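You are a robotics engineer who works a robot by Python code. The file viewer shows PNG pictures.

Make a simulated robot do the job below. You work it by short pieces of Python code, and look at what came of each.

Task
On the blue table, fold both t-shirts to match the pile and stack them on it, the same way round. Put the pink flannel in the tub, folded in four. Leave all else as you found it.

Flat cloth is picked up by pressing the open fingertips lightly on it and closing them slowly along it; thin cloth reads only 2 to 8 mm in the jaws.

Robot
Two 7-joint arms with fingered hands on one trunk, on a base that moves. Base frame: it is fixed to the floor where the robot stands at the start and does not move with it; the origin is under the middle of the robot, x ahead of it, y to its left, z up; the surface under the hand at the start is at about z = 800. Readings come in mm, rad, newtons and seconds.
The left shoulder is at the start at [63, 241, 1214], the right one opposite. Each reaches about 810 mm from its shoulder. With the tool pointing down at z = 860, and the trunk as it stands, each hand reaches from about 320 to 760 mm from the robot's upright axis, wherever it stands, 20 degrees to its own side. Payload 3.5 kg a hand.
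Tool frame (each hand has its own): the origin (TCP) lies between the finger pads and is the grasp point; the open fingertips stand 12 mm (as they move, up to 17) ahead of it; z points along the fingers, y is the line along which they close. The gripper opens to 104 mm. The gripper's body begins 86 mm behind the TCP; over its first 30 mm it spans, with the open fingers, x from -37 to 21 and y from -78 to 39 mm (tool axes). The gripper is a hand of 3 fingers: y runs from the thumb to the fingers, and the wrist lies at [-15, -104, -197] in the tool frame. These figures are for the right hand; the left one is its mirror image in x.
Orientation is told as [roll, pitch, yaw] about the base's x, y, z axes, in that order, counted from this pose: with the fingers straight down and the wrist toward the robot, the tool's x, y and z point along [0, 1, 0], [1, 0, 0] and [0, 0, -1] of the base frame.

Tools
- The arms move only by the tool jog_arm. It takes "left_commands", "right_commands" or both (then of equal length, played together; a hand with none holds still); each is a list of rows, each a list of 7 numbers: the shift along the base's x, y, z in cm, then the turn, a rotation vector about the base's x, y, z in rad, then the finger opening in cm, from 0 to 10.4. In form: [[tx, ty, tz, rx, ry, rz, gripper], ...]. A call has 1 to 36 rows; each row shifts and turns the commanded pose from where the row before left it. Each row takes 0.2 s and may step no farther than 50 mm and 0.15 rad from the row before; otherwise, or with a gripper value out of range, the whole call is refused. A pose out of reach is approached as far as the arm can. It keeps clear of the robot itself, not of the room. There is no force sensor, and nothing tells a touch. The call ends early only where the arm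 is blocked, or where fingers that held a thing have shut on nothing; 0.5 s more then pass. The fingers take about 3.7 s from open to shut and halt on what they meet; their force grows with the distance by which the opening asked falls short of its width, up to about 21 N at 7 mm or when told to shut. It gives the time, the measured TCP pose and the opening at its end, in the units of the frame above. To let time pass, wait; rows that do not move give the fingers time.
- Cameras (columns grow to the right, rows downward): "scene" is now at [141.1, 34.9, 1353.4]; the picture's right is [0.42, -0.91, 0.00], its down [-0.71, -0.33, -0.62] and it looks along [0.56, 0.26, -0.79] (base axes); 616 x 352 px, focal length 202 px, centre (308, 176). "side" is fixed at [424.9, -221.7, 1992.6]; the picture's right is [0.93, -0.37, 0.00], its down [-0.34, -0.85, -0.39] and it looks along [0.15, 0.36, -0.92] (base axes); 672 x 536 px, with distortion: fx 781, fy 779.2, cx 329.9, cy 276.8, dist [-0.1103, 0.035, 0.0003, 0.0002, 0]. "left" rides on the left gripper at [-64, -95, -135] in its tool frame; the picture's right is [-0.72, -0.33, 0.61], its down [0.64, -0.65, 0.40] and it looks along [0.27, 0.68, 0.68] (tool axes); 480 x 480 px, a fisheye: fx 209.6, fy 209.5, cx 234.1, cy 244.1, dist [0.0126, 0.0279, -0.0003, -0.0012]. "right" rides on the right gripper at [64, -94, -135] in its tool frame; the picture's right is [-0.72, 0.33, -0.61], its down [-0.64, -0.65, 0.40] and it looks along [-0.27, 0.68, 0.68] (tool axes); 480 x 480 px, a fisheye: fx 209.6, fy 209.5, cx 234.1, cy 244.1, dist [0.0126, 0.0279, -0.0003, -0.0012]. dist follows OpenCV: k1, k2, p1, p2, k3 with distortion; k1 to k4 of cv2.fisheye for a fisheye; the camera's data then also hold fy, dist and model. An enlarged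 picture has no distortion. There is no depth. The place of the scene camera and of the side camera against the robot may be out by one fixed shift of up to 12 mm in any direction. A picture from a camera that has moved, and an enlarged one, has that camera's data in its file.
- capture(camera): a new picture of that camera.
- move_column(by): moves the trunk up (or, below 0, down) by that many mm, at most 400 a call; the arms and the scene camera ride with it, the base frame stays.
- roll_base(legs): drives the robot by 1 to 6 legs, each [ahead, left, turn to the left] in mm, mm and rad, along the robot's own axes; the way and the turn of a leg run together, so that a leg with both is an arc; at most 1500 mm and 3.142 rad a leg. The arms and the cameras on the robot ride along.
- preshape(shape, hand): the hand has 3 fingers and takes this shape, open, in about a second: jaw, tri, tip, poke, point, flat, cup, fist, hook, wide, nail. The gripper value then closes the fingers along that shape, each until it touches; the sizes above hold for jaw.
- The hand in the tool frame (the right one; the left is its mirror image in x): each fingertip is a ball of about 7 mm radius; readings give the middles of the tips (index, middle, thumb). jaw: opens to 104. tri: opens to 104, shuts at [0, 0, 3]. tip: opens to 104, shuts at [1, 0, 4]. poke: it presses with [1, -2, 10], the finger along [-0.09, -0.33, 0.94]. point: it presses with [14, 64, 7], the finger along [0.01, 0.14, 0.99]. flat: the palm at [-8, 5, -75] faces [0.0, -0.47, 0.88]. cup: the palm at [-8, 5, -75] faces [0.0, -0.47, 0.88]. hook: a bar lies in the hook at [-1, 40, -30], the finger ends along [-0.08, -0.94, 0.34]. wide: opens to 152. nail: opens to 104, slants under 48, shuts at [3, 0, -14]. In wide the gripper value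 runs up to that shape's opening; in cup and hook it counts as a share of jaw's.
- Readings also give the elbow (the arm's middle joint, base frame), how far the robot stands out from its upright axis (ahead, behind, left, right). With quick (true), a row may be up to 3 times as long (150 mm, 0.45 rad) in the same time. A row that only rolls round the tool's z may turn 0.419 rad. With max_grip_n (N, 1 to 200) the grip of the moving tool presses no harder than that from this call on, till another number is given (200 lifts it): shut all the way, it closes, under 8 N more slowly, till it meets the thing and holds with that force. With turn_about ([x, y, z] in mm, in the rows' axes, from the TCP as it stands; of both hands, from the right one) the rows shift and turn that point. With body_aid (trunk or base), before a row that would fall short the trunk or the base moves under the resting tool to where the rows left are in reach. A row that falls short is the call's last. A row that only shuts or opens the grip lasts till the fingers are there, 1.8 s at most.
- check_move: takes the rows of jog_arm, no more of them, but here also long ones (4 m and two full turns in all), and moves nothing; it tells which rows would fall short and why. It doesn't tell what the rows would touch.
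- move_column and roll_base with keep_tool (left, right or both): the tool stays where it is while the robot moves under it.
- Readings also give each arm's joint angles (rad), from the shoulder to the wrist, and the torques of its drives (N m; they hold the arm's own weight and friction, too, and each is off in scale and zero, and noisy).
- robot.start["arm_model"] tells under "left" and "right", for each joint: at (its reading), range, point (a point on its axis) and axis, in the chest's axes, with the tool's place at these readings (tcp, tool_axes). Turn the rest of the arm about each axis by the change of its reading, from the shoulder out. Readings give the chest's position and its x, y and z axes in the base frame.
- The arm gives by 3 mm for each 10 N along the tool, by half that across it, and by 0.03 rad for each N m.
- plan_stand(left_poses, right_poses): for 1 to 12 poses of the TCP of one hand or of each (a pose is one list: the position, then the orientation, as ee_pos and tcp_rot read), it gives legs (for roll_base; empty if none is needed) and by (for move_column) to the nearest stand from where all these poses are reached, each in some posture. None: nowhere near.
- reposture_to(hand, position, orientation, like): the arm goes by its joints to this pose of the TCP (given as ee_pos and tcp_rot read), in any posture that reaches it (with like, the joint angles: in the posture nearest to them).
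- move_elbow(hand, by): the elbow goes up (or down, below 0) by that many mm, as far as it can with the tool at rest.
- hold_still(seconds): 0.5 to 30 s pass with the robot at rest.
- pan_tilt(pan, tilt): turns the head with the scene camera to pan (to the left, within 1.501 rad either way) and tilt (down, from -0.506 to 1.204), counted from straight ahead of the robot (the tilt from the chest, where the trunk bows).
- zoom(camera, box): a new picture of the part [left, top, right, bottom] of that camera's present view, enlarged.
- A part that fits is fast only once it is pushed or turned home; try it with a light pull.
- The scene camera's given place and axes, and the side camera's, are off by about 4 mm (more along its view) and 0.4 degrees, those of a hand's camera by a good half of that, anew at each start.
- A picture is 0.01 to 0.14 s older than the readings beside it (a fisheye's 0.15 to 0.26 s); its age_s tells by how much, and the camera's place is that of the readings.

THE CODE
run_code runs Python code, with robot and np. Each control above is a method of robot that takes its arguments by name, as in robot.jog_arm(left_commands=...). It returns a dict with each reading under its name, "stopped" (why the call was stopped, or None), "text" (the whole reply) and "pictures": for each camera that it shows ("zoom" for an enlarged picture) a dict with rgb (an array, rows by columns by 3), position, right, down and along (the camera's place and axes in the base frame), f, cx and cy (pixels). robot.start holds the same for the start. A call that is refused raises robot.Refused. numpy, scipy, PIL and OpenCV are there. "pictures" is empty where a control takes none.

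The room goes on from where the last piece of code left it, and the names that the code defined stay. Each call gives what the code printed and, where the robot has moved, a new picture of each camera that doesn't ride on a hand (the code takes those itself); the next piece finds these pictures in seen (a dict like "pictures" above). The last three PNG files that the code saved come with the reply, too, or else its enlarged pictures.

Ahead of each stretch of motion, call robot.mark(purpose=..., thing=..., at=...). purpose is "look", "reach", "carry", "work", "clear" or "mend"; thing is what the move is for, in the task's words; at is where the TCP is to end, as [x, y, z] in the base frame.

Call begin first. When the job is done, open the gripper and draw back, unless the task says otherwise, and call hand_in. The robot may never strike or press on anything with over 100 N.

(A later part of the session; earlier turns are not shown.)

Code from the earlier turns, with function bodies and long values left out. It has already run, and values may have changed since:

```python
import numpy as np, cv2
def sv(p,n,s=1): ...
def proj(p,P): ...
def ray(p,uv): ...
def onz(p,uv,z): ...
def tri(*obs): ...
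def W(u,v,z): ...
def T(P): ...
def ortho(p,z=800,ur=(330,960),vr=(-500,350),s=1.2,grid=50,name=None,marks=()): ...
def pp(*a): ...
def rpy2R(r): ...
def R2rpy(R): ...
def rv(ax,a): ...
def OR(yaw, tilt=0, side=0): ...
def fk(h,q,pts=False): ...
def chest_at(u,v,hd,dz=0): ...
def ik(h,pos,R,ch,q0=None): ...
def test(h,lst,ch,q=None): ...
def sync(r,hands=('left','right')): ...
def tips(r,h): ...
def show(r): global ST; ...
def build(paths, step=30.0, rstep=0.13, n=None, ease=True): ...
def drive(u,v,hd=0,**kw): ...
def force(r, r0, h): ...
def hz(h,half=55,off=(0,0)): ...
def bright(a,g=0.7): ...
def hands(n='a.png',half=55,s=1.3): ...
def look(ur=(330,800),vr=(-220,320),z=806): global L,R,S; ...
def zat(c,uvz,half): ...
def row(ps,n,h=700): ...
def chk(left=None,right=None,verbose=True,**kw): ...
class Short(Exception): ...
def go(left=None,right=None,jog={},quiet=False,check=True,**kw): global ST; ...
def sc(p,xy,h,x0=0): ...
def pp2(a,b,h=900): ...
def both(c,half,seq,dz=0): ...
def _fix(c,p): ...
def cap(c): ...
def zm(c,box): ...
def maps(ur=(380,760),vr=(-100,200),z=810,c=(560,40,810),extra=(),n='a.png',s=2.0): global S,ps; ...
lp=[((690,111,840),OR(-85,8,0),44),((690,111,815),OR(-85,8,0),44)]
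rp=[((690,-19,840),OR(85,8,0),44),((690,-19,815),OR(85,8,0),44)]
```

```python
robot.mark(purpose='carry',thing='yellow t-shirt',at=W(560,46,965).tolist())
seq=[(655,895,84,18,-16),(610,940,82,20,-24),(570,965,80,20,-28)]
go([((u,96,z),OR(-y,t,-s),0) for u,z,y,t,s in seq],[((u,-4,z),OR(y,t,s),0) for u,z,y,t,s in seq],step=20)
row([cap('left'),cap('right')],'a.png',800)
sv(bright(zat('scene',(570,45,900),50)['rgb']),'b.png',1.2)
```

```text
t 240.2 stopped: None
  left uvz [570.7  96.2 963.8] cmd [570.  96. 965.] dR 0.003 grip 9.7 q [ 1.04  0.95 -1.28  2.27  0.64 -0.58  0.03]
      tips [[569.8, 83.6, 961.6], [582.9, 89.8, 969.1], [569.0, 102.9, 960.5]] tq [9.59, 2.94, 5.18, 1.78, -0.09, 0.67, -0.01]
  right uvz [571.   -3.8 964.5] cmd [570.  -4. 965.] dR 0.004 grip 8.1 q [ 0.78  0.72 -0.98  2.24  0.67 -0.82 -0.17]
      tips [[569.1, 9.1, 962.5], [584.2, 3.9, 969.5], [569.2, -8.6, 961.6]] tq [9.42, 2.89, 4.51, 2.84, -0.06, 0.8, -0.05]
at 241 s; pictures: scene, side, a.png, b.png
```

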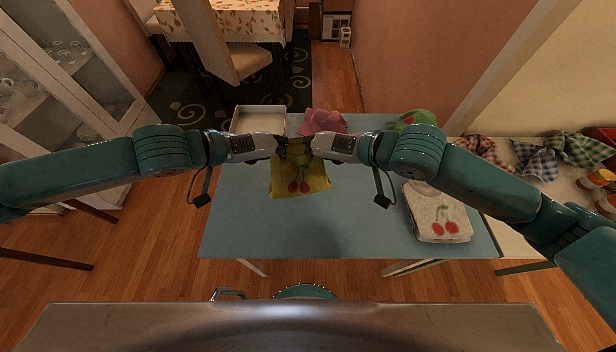

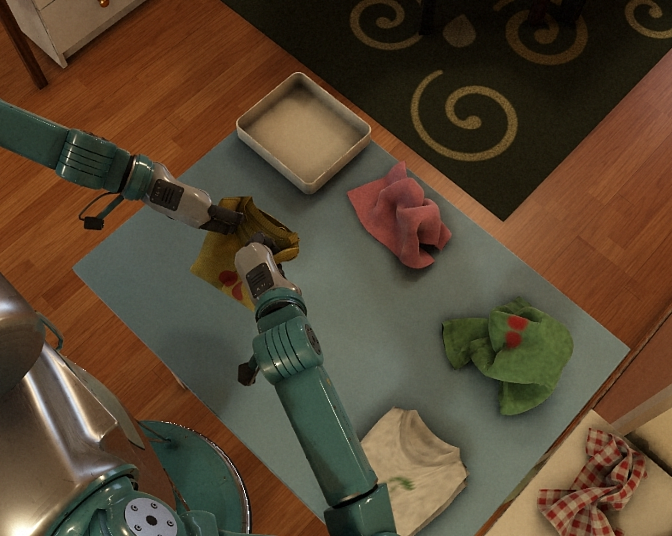

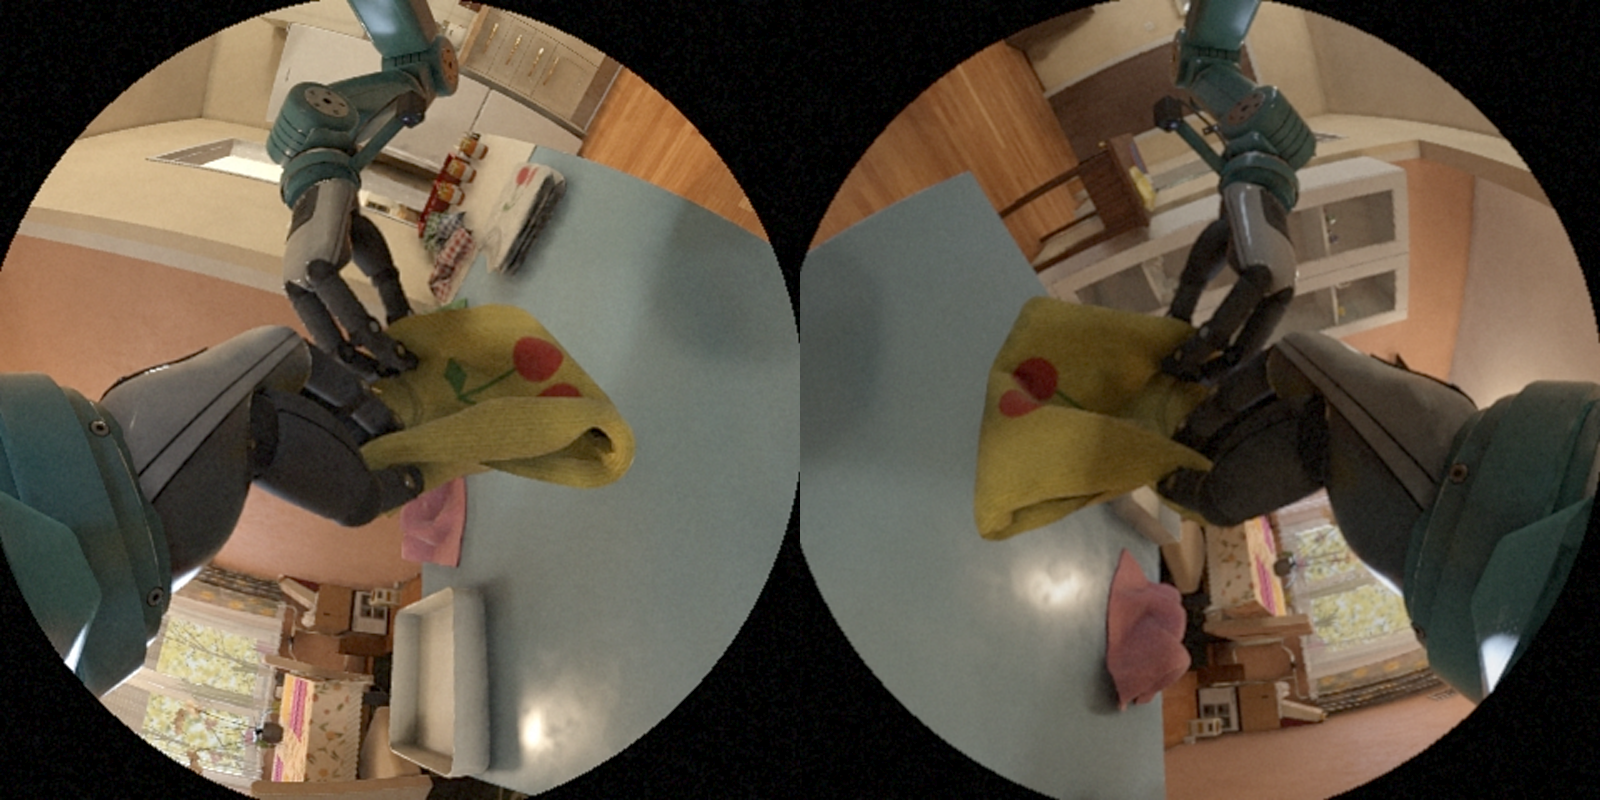

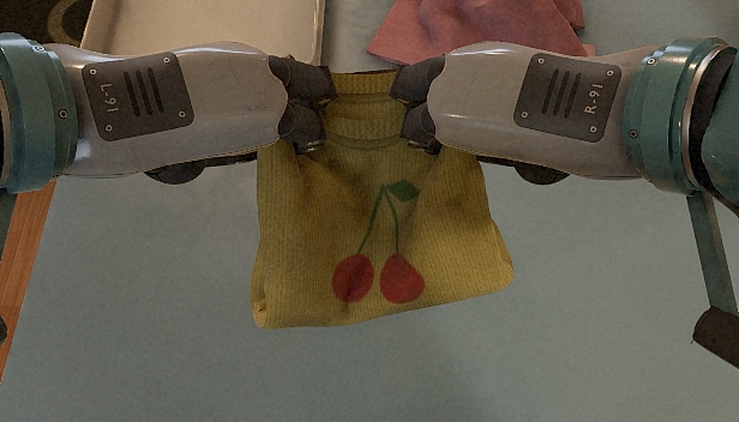

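```python
pl=cap('left');pr=cap('right')
pp2((537,358),(1015,400),800); pp2((628,440),(1028,298),800); pp2((522,308),(985,538),800)
robot.mark(purpose='carry',thing='yellow t-shirt',at=W(516,-281,965).tolist())
drive(75,-300)
pl=cap('left');pr=cap('right');row([pl,pr],'a.png',900)
S=cap('side');ps=zat('scene',(500,-330,850),60); row([zat('side',(500,-330,850),120),ps],'b.png',750)
```

```text
[518.5  26.9 894.8] [2.4 2.4]
[494.9 109.1 887.9] [0.1 0.1]
[525.4 -46.8 886.6] [3.4 3.4]
t 243.2 stopped: None
  left uvz [ 516.6 -230.5  963.7] cmd [ 516.6 -230.5  963.7] dR 0.000 grip 9.7 q [ 1.03  0.94 -1.28  2.27  0.63 -0.59  0.04]
      tips [[515.7, -243.1, 961.6], [528.8, -236.8, 969.0], [514.8, -223.8, 960.4]] tq [9.67, 2.71, 5.41, 1.9, -0.21, 0.49, 0.08]
  right uvz [ 517.4 -329.4  964.2] cmd [ 517.4 -329.4  964.2] dR 0.000 grip 8.1 q [ 0.78  0.72 -0.98  2.24  0.67 -0.82 -0.17]
      tips [[515.5, -316.6, 962.2], [530.6, -321.8, 969.2], [515.6, -334.3, 961.3]] tq [9.18, 2.47, 4.49, 3.07, -0.12, 0.87, -0.04]
base [  76.4 -296.3    0. ] 0.1
at 244 s; pictures: scene, side, a.png
```

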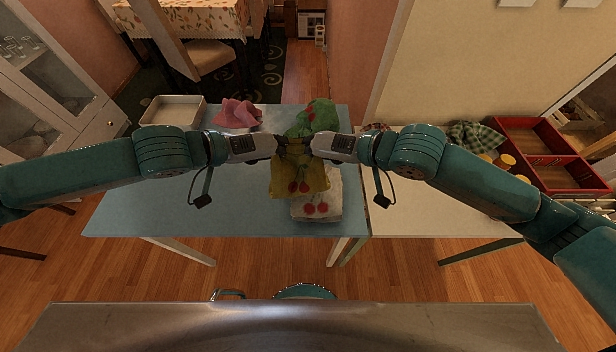

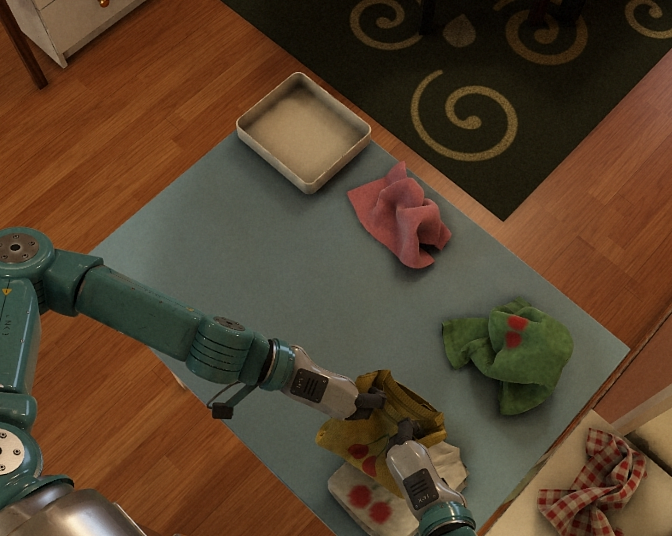

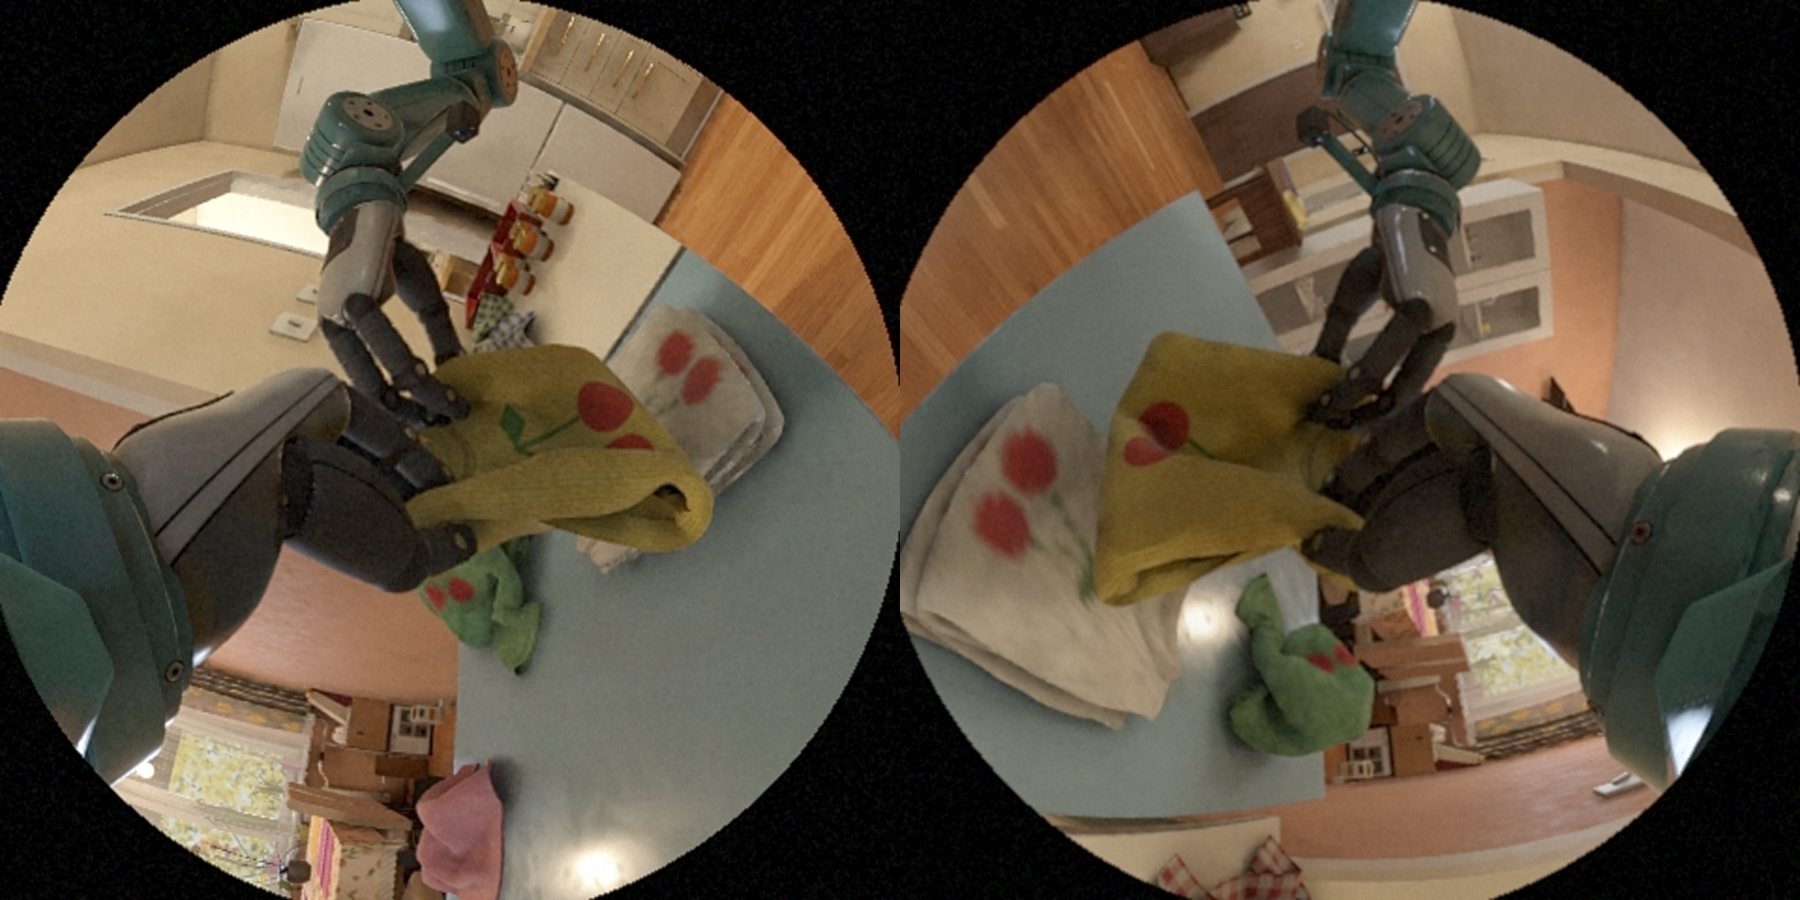

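```python
pp2((674,352),(1003,525)); pp2((703,382),(1030,458))
c=-333
robot.mark(purpose='carry',thing='yellow t-shirt',at=W(531,c,844).tolist())
seq=[(490,-322,945,80,20,-24),(482,c,915,80,20,-20),(497,c,890,80,20,-14)]
go([((u,v+50,z),OR(-y,t,-s),0) for u,v,z,y,t,s in seq],[((u,v-50,z),OR(y,t,s),0) for u,v,z,y,t,s in seq],step=16)
pl=cap('left');pr=cap('right');row([pl,pr],'a.png',900)
ps=zat('scene',(480,-335,850),45); sv(bright(ps['rgb']),'b.png',1.3)
```

```text
[ 436.7 -347.8  842.1] [1.3 1.3]
[ 432.9 -309.6  841.1] [1.3 1.3]
t 246.0 stopped: None
  left uvz [ 497.2 -282.9  890.1] cmd [ 497. -283.  890.] dR 0.005 grip 9.7 q [ 1.06  0.76 -1.44  2.04  0.85 -0.48 -0.07]
      tips [[494.8, -295.5, 888.8], [509.8, -290.3, 892.8], [495.3, -276.2, 887.0]] tq [10.13, 1.04, 5.45, 2.61, -0.06, 0.56, 0.08]
  right uvz [ 496.9 -383.3  890.1] cmd [ 497. -383.  890.] dR 0.006 grip 8.1 q [ 0.78  0.93 -1.11  2.07  1.2  -0.53 -0.53]
      tips [[493.6, -370.6, 889.1], [510.2, -374.8, 892.4], [494.8, -388.2, 887.5]] tq [8.02, 4.01, 5.11, 3.3, 0.12, 0.67, 0.03]
at 246 s; pictures: scene, side, a.png, b.png
```

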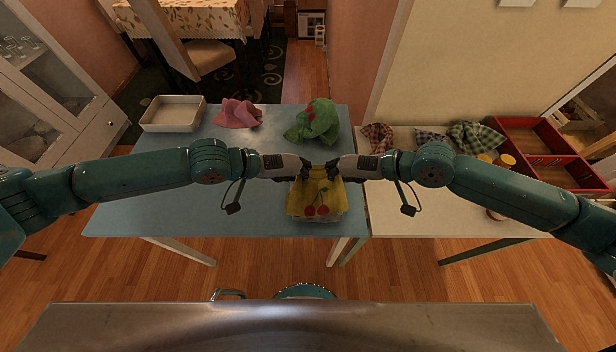

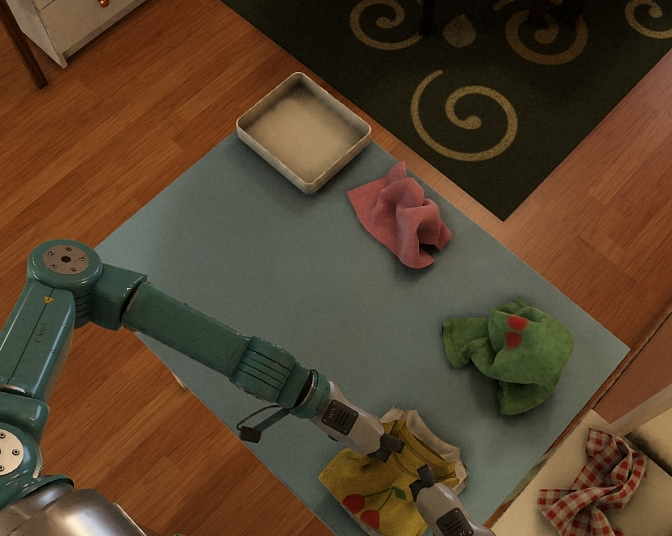

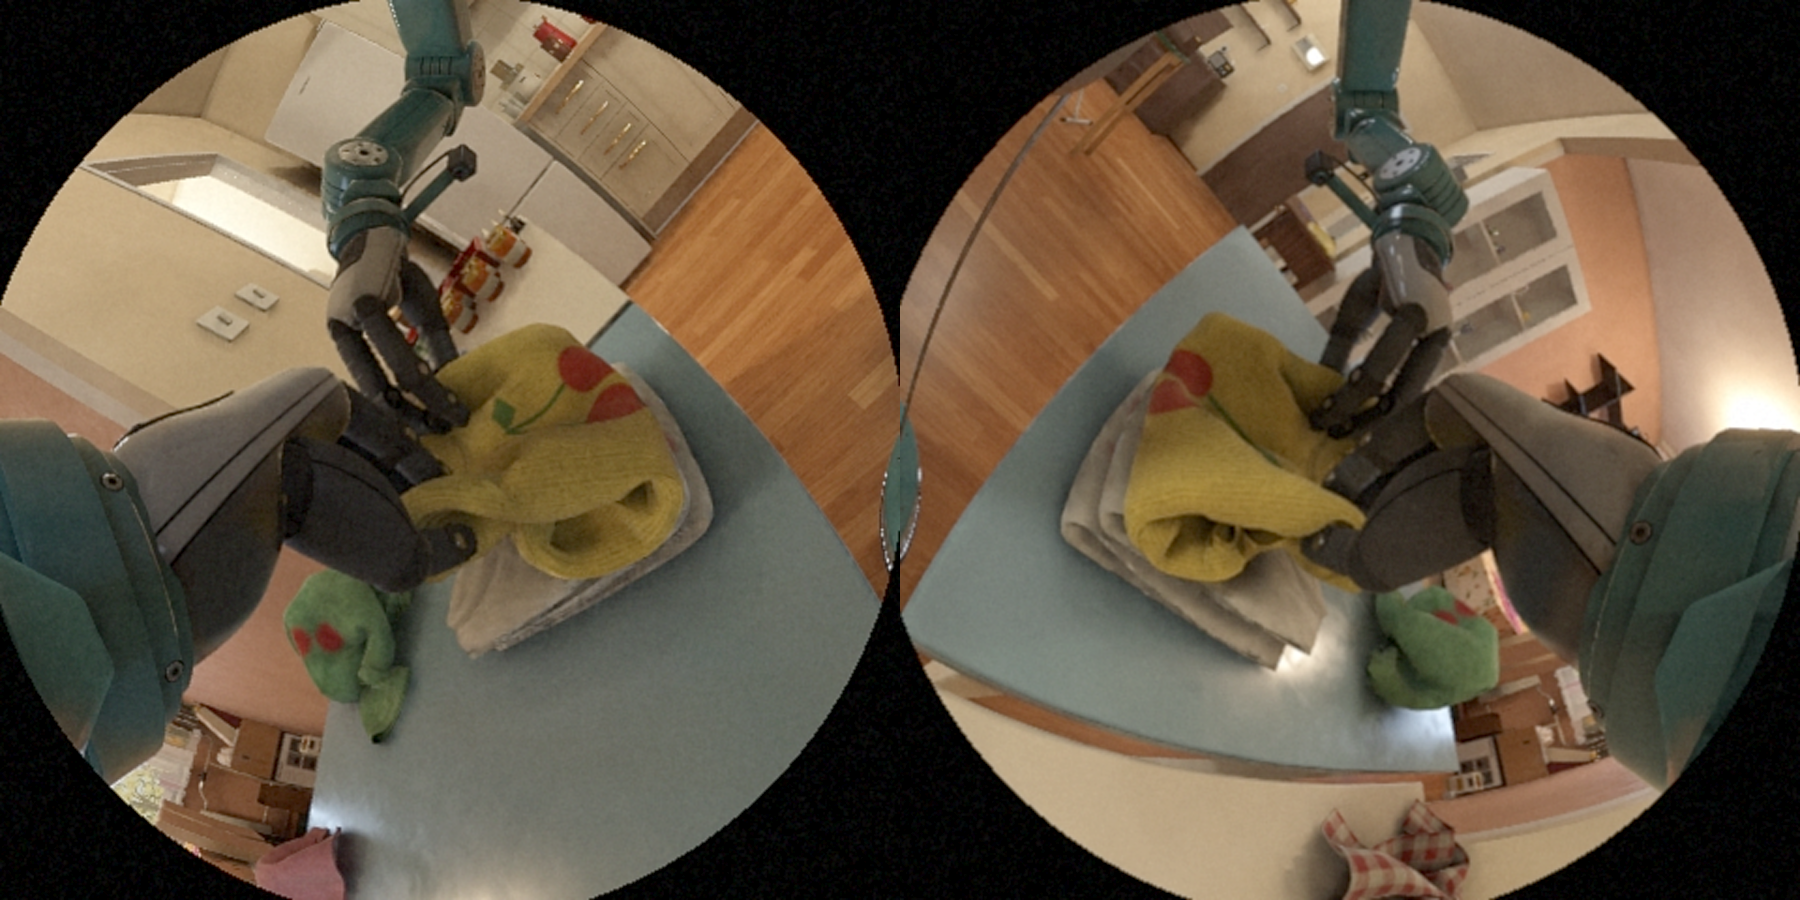

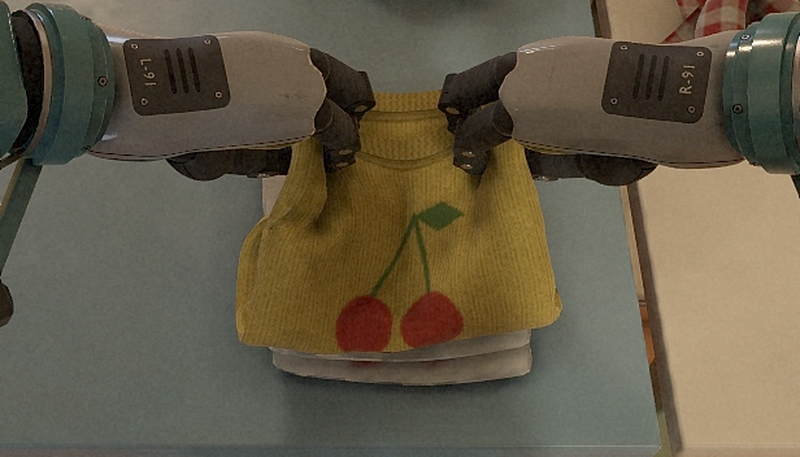

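```python
c=-332
seq=[(516,c,876,82,20,-8),(530,c,858,85,20,-2)]
go([((u,v+51,z),OR(-y,t,-s),0) for u,v,z,y,t,s in seq],[((u,v-51,z),OR(y,t,s),0) for u,v,z,y,t,s in seq],step=12)
pl=cap('left');pr=cap('right');row([pl,pr],'a.png',900)
ps=zat('scene',(480,-335,850),45); ortho(ps,z=850,ur=(370,630),vr=(-450,-210),s=3,grid=25,name='b.png');
```

```text
t 247.7 stopped: None
  left uvz [ 529.7 -281.   858.7] cmd [ 530. -281.  858.] dR 0.003 grip 9.9 q [ 1.23  0.64 -1.6   1.62  2.   -0.47 -1.04]
      tips [[525.2, -293.0, 858.5], [541.2, -290.1, 859.3], [528.1, -274.1, 855.7]] tq [11.8, 0.51, 4.88, 1.04, 0.17, 0.32, 0.06]
  right uvz [ 529.9 -383.2  858.6] cmd [ 530. -383.  858.] dR 0.002 grip 8.1 q [ 0.88  0.75 -1.1   1.65  1.82 -0.79 -1.09]
      tips [[524.6, -371.1, 858.8], [541.9, -372.6, 858.6], [528.2, -388.3, 856.2]] tq [10.0, 2.94, 4.5, 2.24, 0.42, 0.34, -0.01]
at 249 s; pictures: scene, side, a.png, b.png
```

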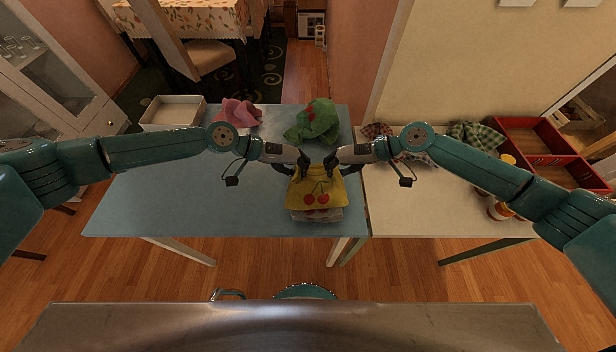

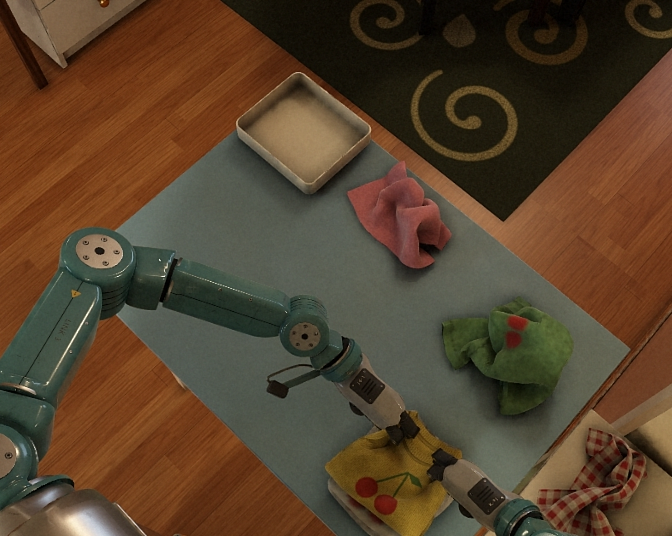

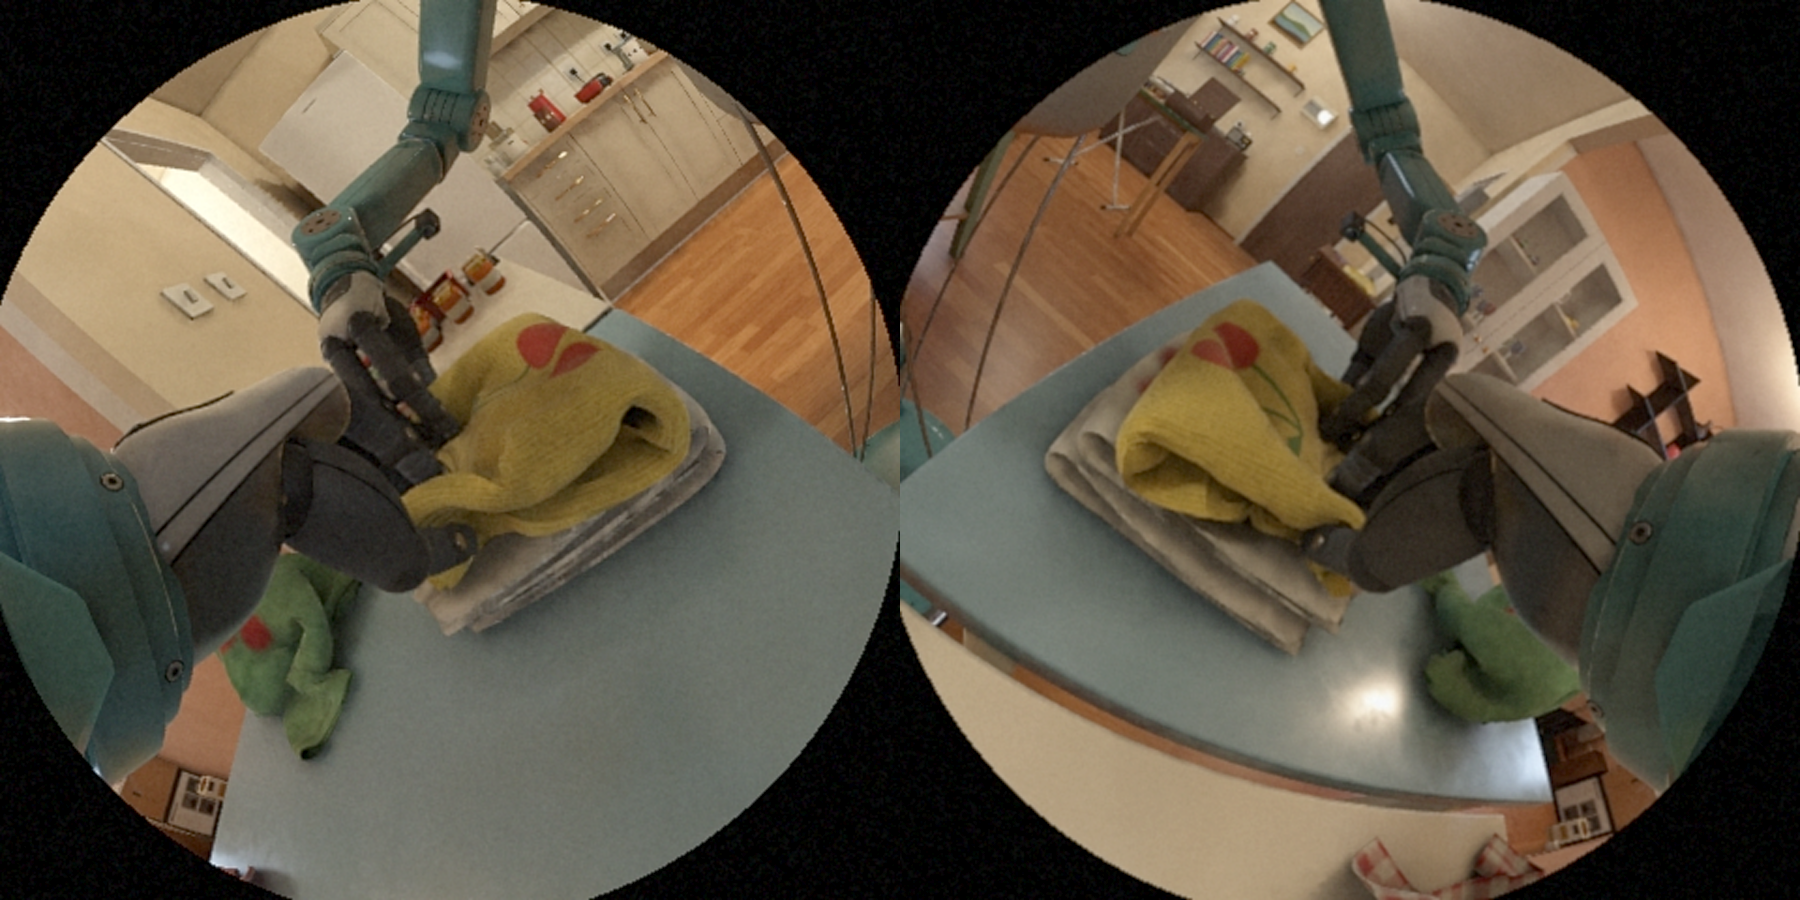

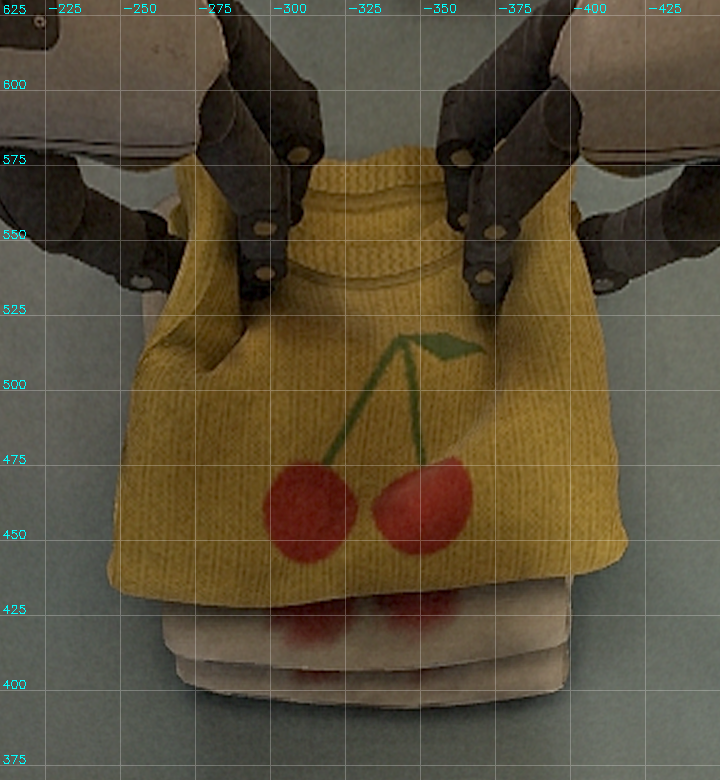

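```python
go([((529,c+51,851),OR(-87,12,0),0)],[((529,c-51,851),OR(87,12,0),0)],n=2,ease=False,quiet=True)
robot.mark(purpose='clear',thing='yellow t-shirt',at=W(529,c+66,853).tolist())
go([((529,c+66,853),OR(-88,5,0),40)],[((529,c-66,853),OR(88,5,0),40)],n=8,ease=False)
pl=cap('left');pr=cap('right');row([pl,pr],'a.png',900)
ps=zat('scene',(480,-335,850),45); ortho(ps,z=850,ur=(370,630),vr=(-450,-210),s=3,grid=25,name='b.png');
```

```text
t 255.2 stopped: None
  left uvz [ 529.  -264.9  855.2] cmd [ 529. -266.  853.] dR 0.005 grip 44.4 q [ 1.43  0.56 -1.78  1.6   1.84 -0.61 -0.76]
      tips [[523.5, -294.0, 855.3], [541.6, -294.9, 854.3], [527.9, -237.0, 849.4]] tq [10.85, -1.53, 3.9, 0.45, 0.26, -0.03, -0.06]
  right uvz [ 529.9 -398.2  855.8] cmd [ 529. -398.  853.] dR 0.004 grip 43.1 q [ 1.07  0.71 -1.25  1.64  1.64 -0.95 -0.86]
      tips [[525.0, -369.3, 855.9], [543.0, -367.5, 855.3], [528.3, -425.1, 850.6]] tq [9.68, 1.55, 3.1, 1.67, -0.05, 0.16, -0.05]
at 255 s; pictures: scene, side, a.png, b.png
```

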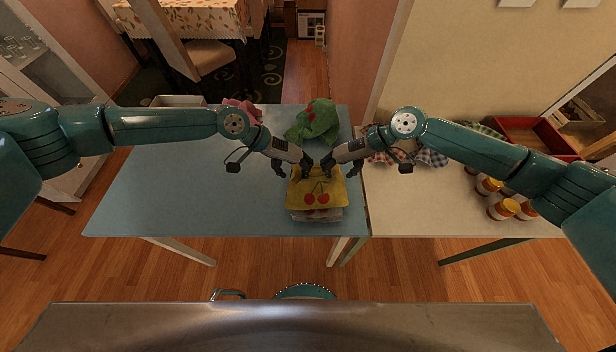

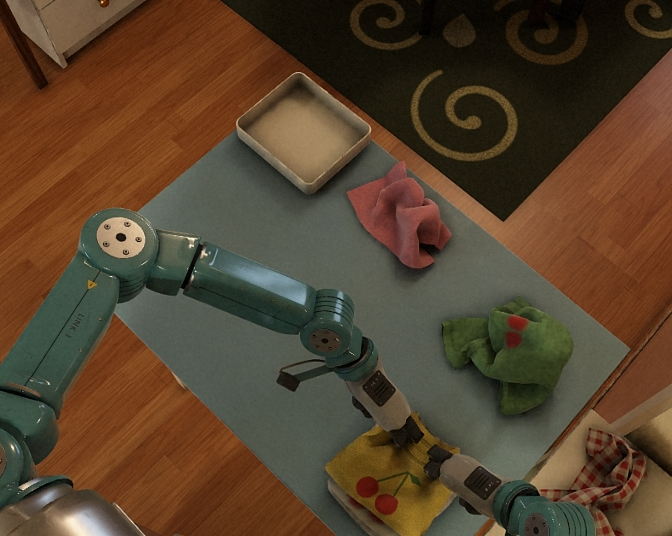

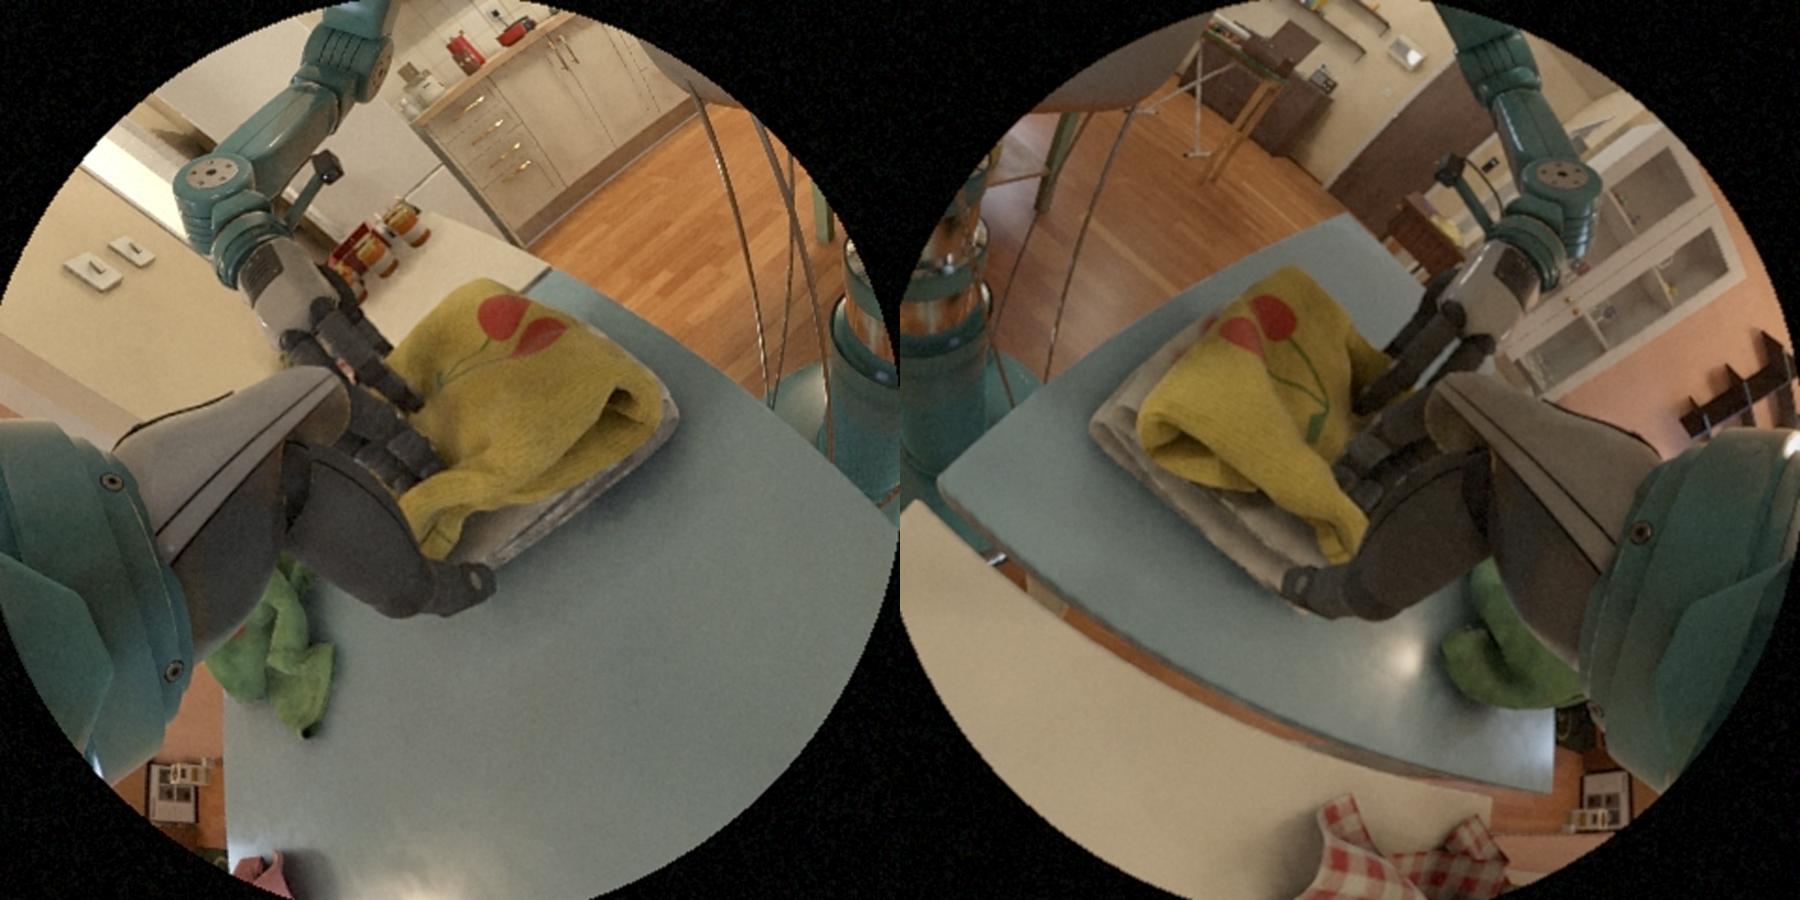

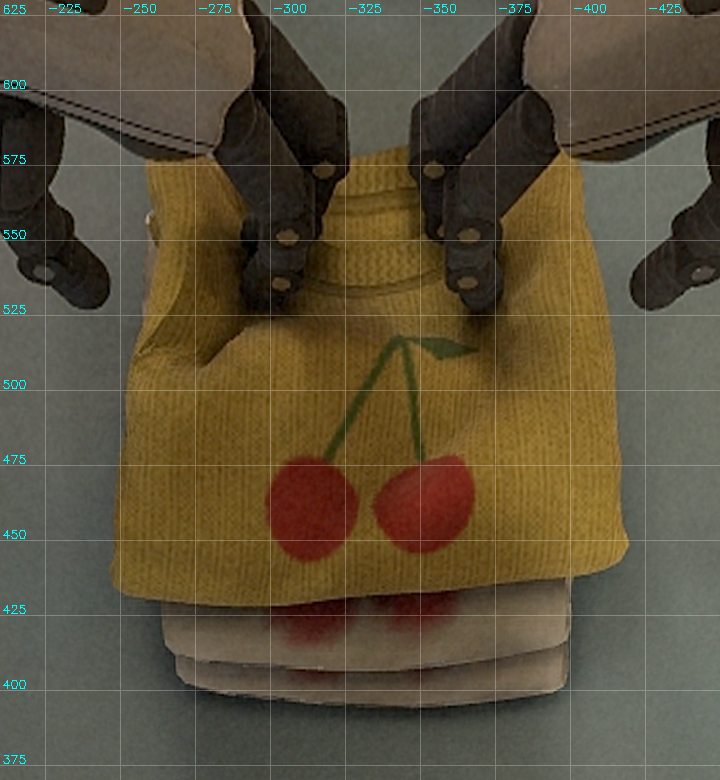

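```python
robot.mark(purpose='clear',thing='yellow t-shirt',at=W(560,c+110,930).tolist())
seq=[(529,74,859),(531,90,864),(538,104,885),(560,115,930)]
go([((u,c+d,z),OR(-88,5,0),40) for u,d,z in seq],[((u,c-d,z),OR(88,5,0),40) for u,d,z in seq],step=12)
pl=cap('left');pr=cap('right');row([pl,pr],'a.png',900)
ps=zat('scene',(480,-335,850),45); ortho(ps,z=855,ur=(370,630),vr=(-450,-210),s=3,grid=25,name='b.png');
```

```text
t 258.1 stopped: None
  left uvz [ 559.4 -217.   929.9] cmd [ 560. -217.  930.] dR 0.002 grip 40.7 q [ 1.56  0.67 -1.69  1.6   2.   -0.81 -0.86]
      tips [[553.9, -244.9, 928.7], [572.0, -243.7, 927.9], [558.4, -189.1, 924.3]] tq [14.03, -0.19, 6.37, 0.1, 0.39, 0.29, 0.05]
  right uvz [ 559.9 -447.   929.8] cmd [ 560. -447.  930.] dR 0.003 grip 38.9 q [ 1.21  0.8  -1.18  1.61  1.79 -1.12 -0.92]
      tips [[555.1, -419.7, 928.9], [571.5, -420.0, 928.1], [559.2, -474.8, 924.4]] tq [11.85, 2.61, 5.64, 1.45, 0.5, 0.37, -0.05]
at 258 s; pictures: scene, side, a.png, b.png
```

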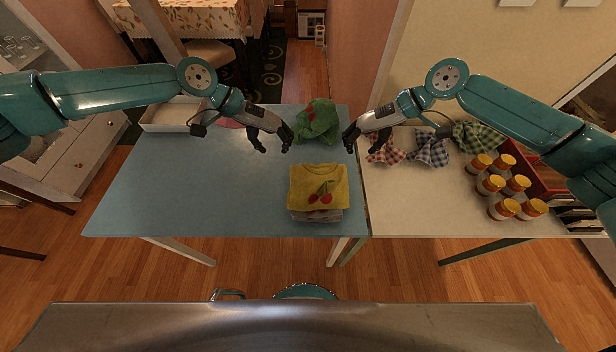

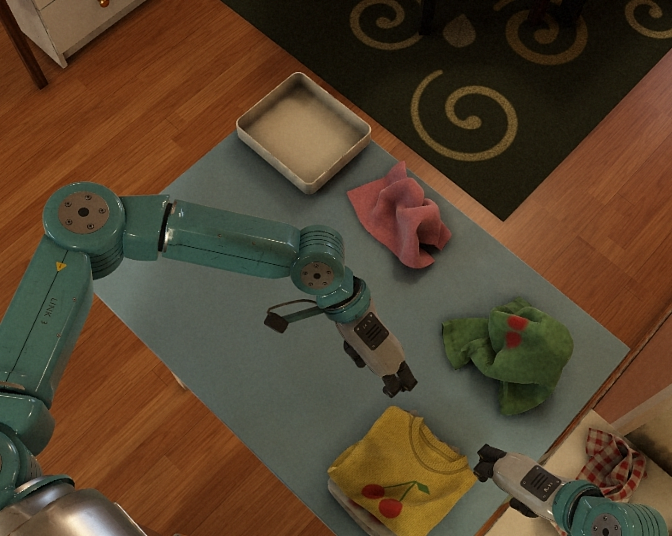

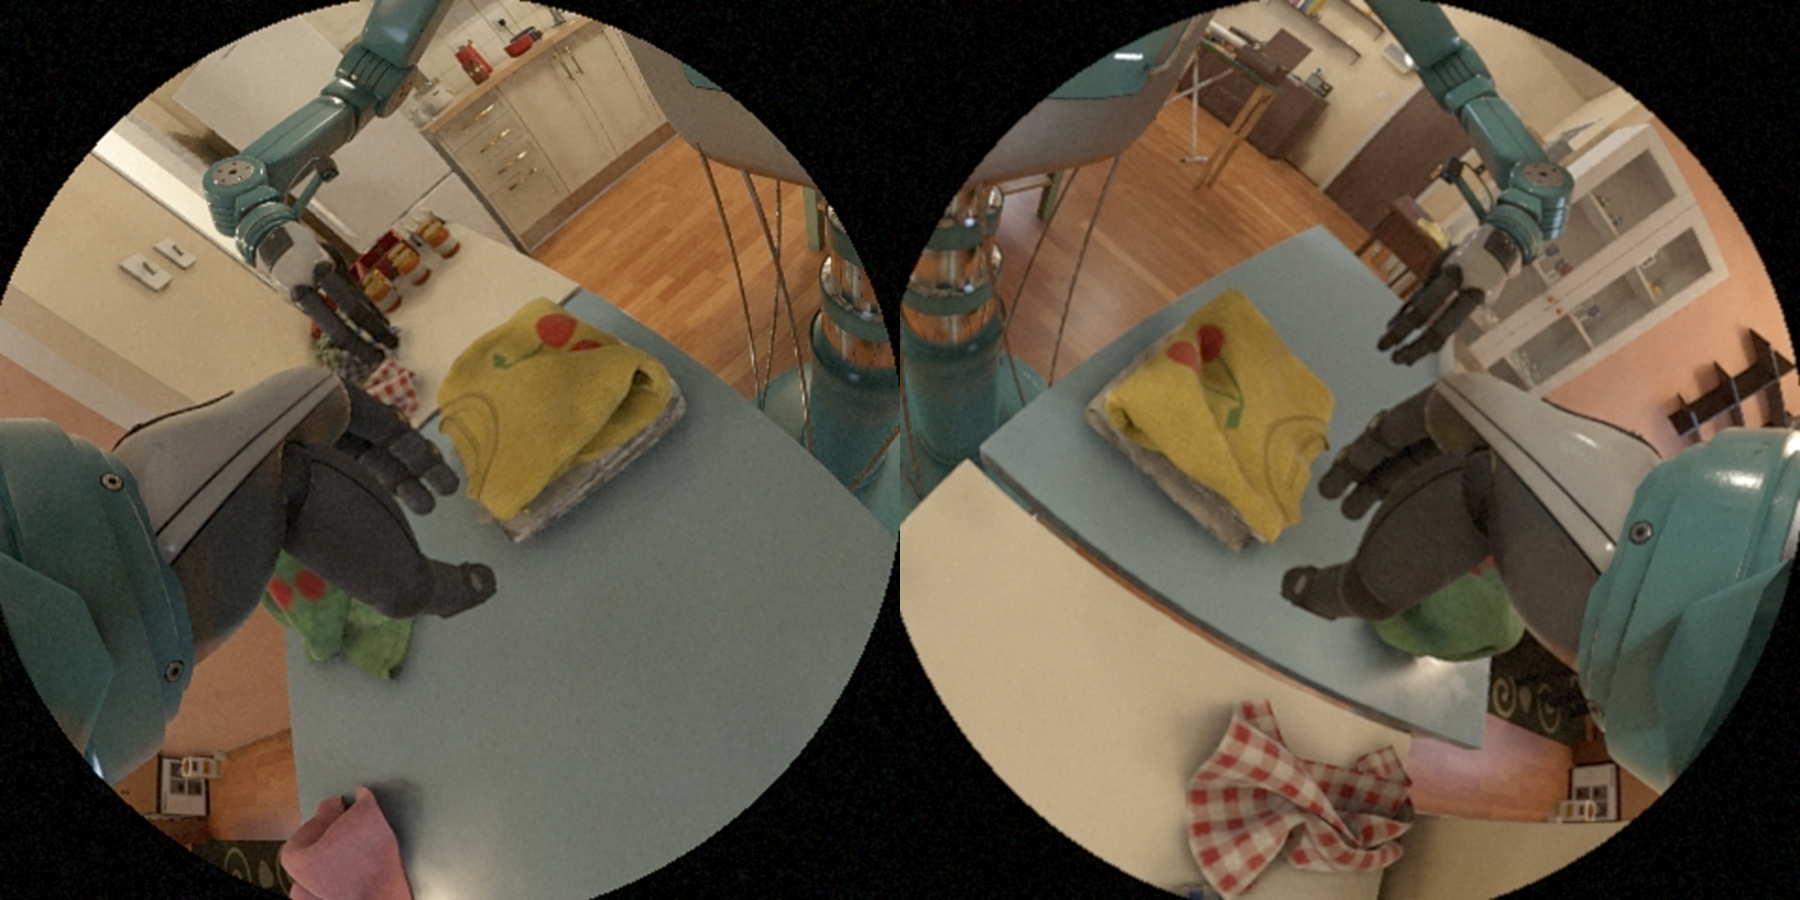

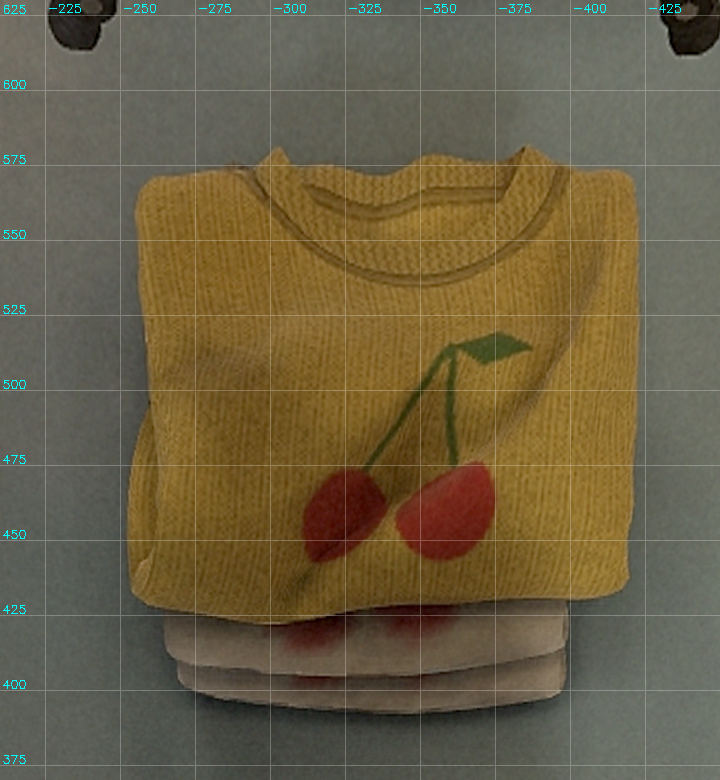

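```python
pp2((556,330),(1183,352)); pp2((510,358),(1232,392)); pp2((468,490),(1326,437)); pp2((497,520),(1333,398))
gs=zat('side',(780,-320,830),80); gc=zat('scene',(780,-320,830),34)
row([gs,gc],'a.png',900)
gl=zat('left',(780,-320,830),50); gr=zat('right',(780,-320,830),50)
row([gl,gr],'b.png',900)
sv(np.hstack([ortho(p,z=815,ur=(650,920),vr=(-460,-190),s=3.2,grid=25) for p in (gs,gc)]),'c.png')
```

```text
[ 447.8 -355.4  873. ] [2.6 2.6]
[ 489.9 -358.9  878. ] [1.4 1.4]
[ 573.8 -301.1  854.8] [2.1 2.1]
[ 561.5 -259.3  860.5] [1.7 1.7]
at 258 s; pictures: b.png, c.png
```

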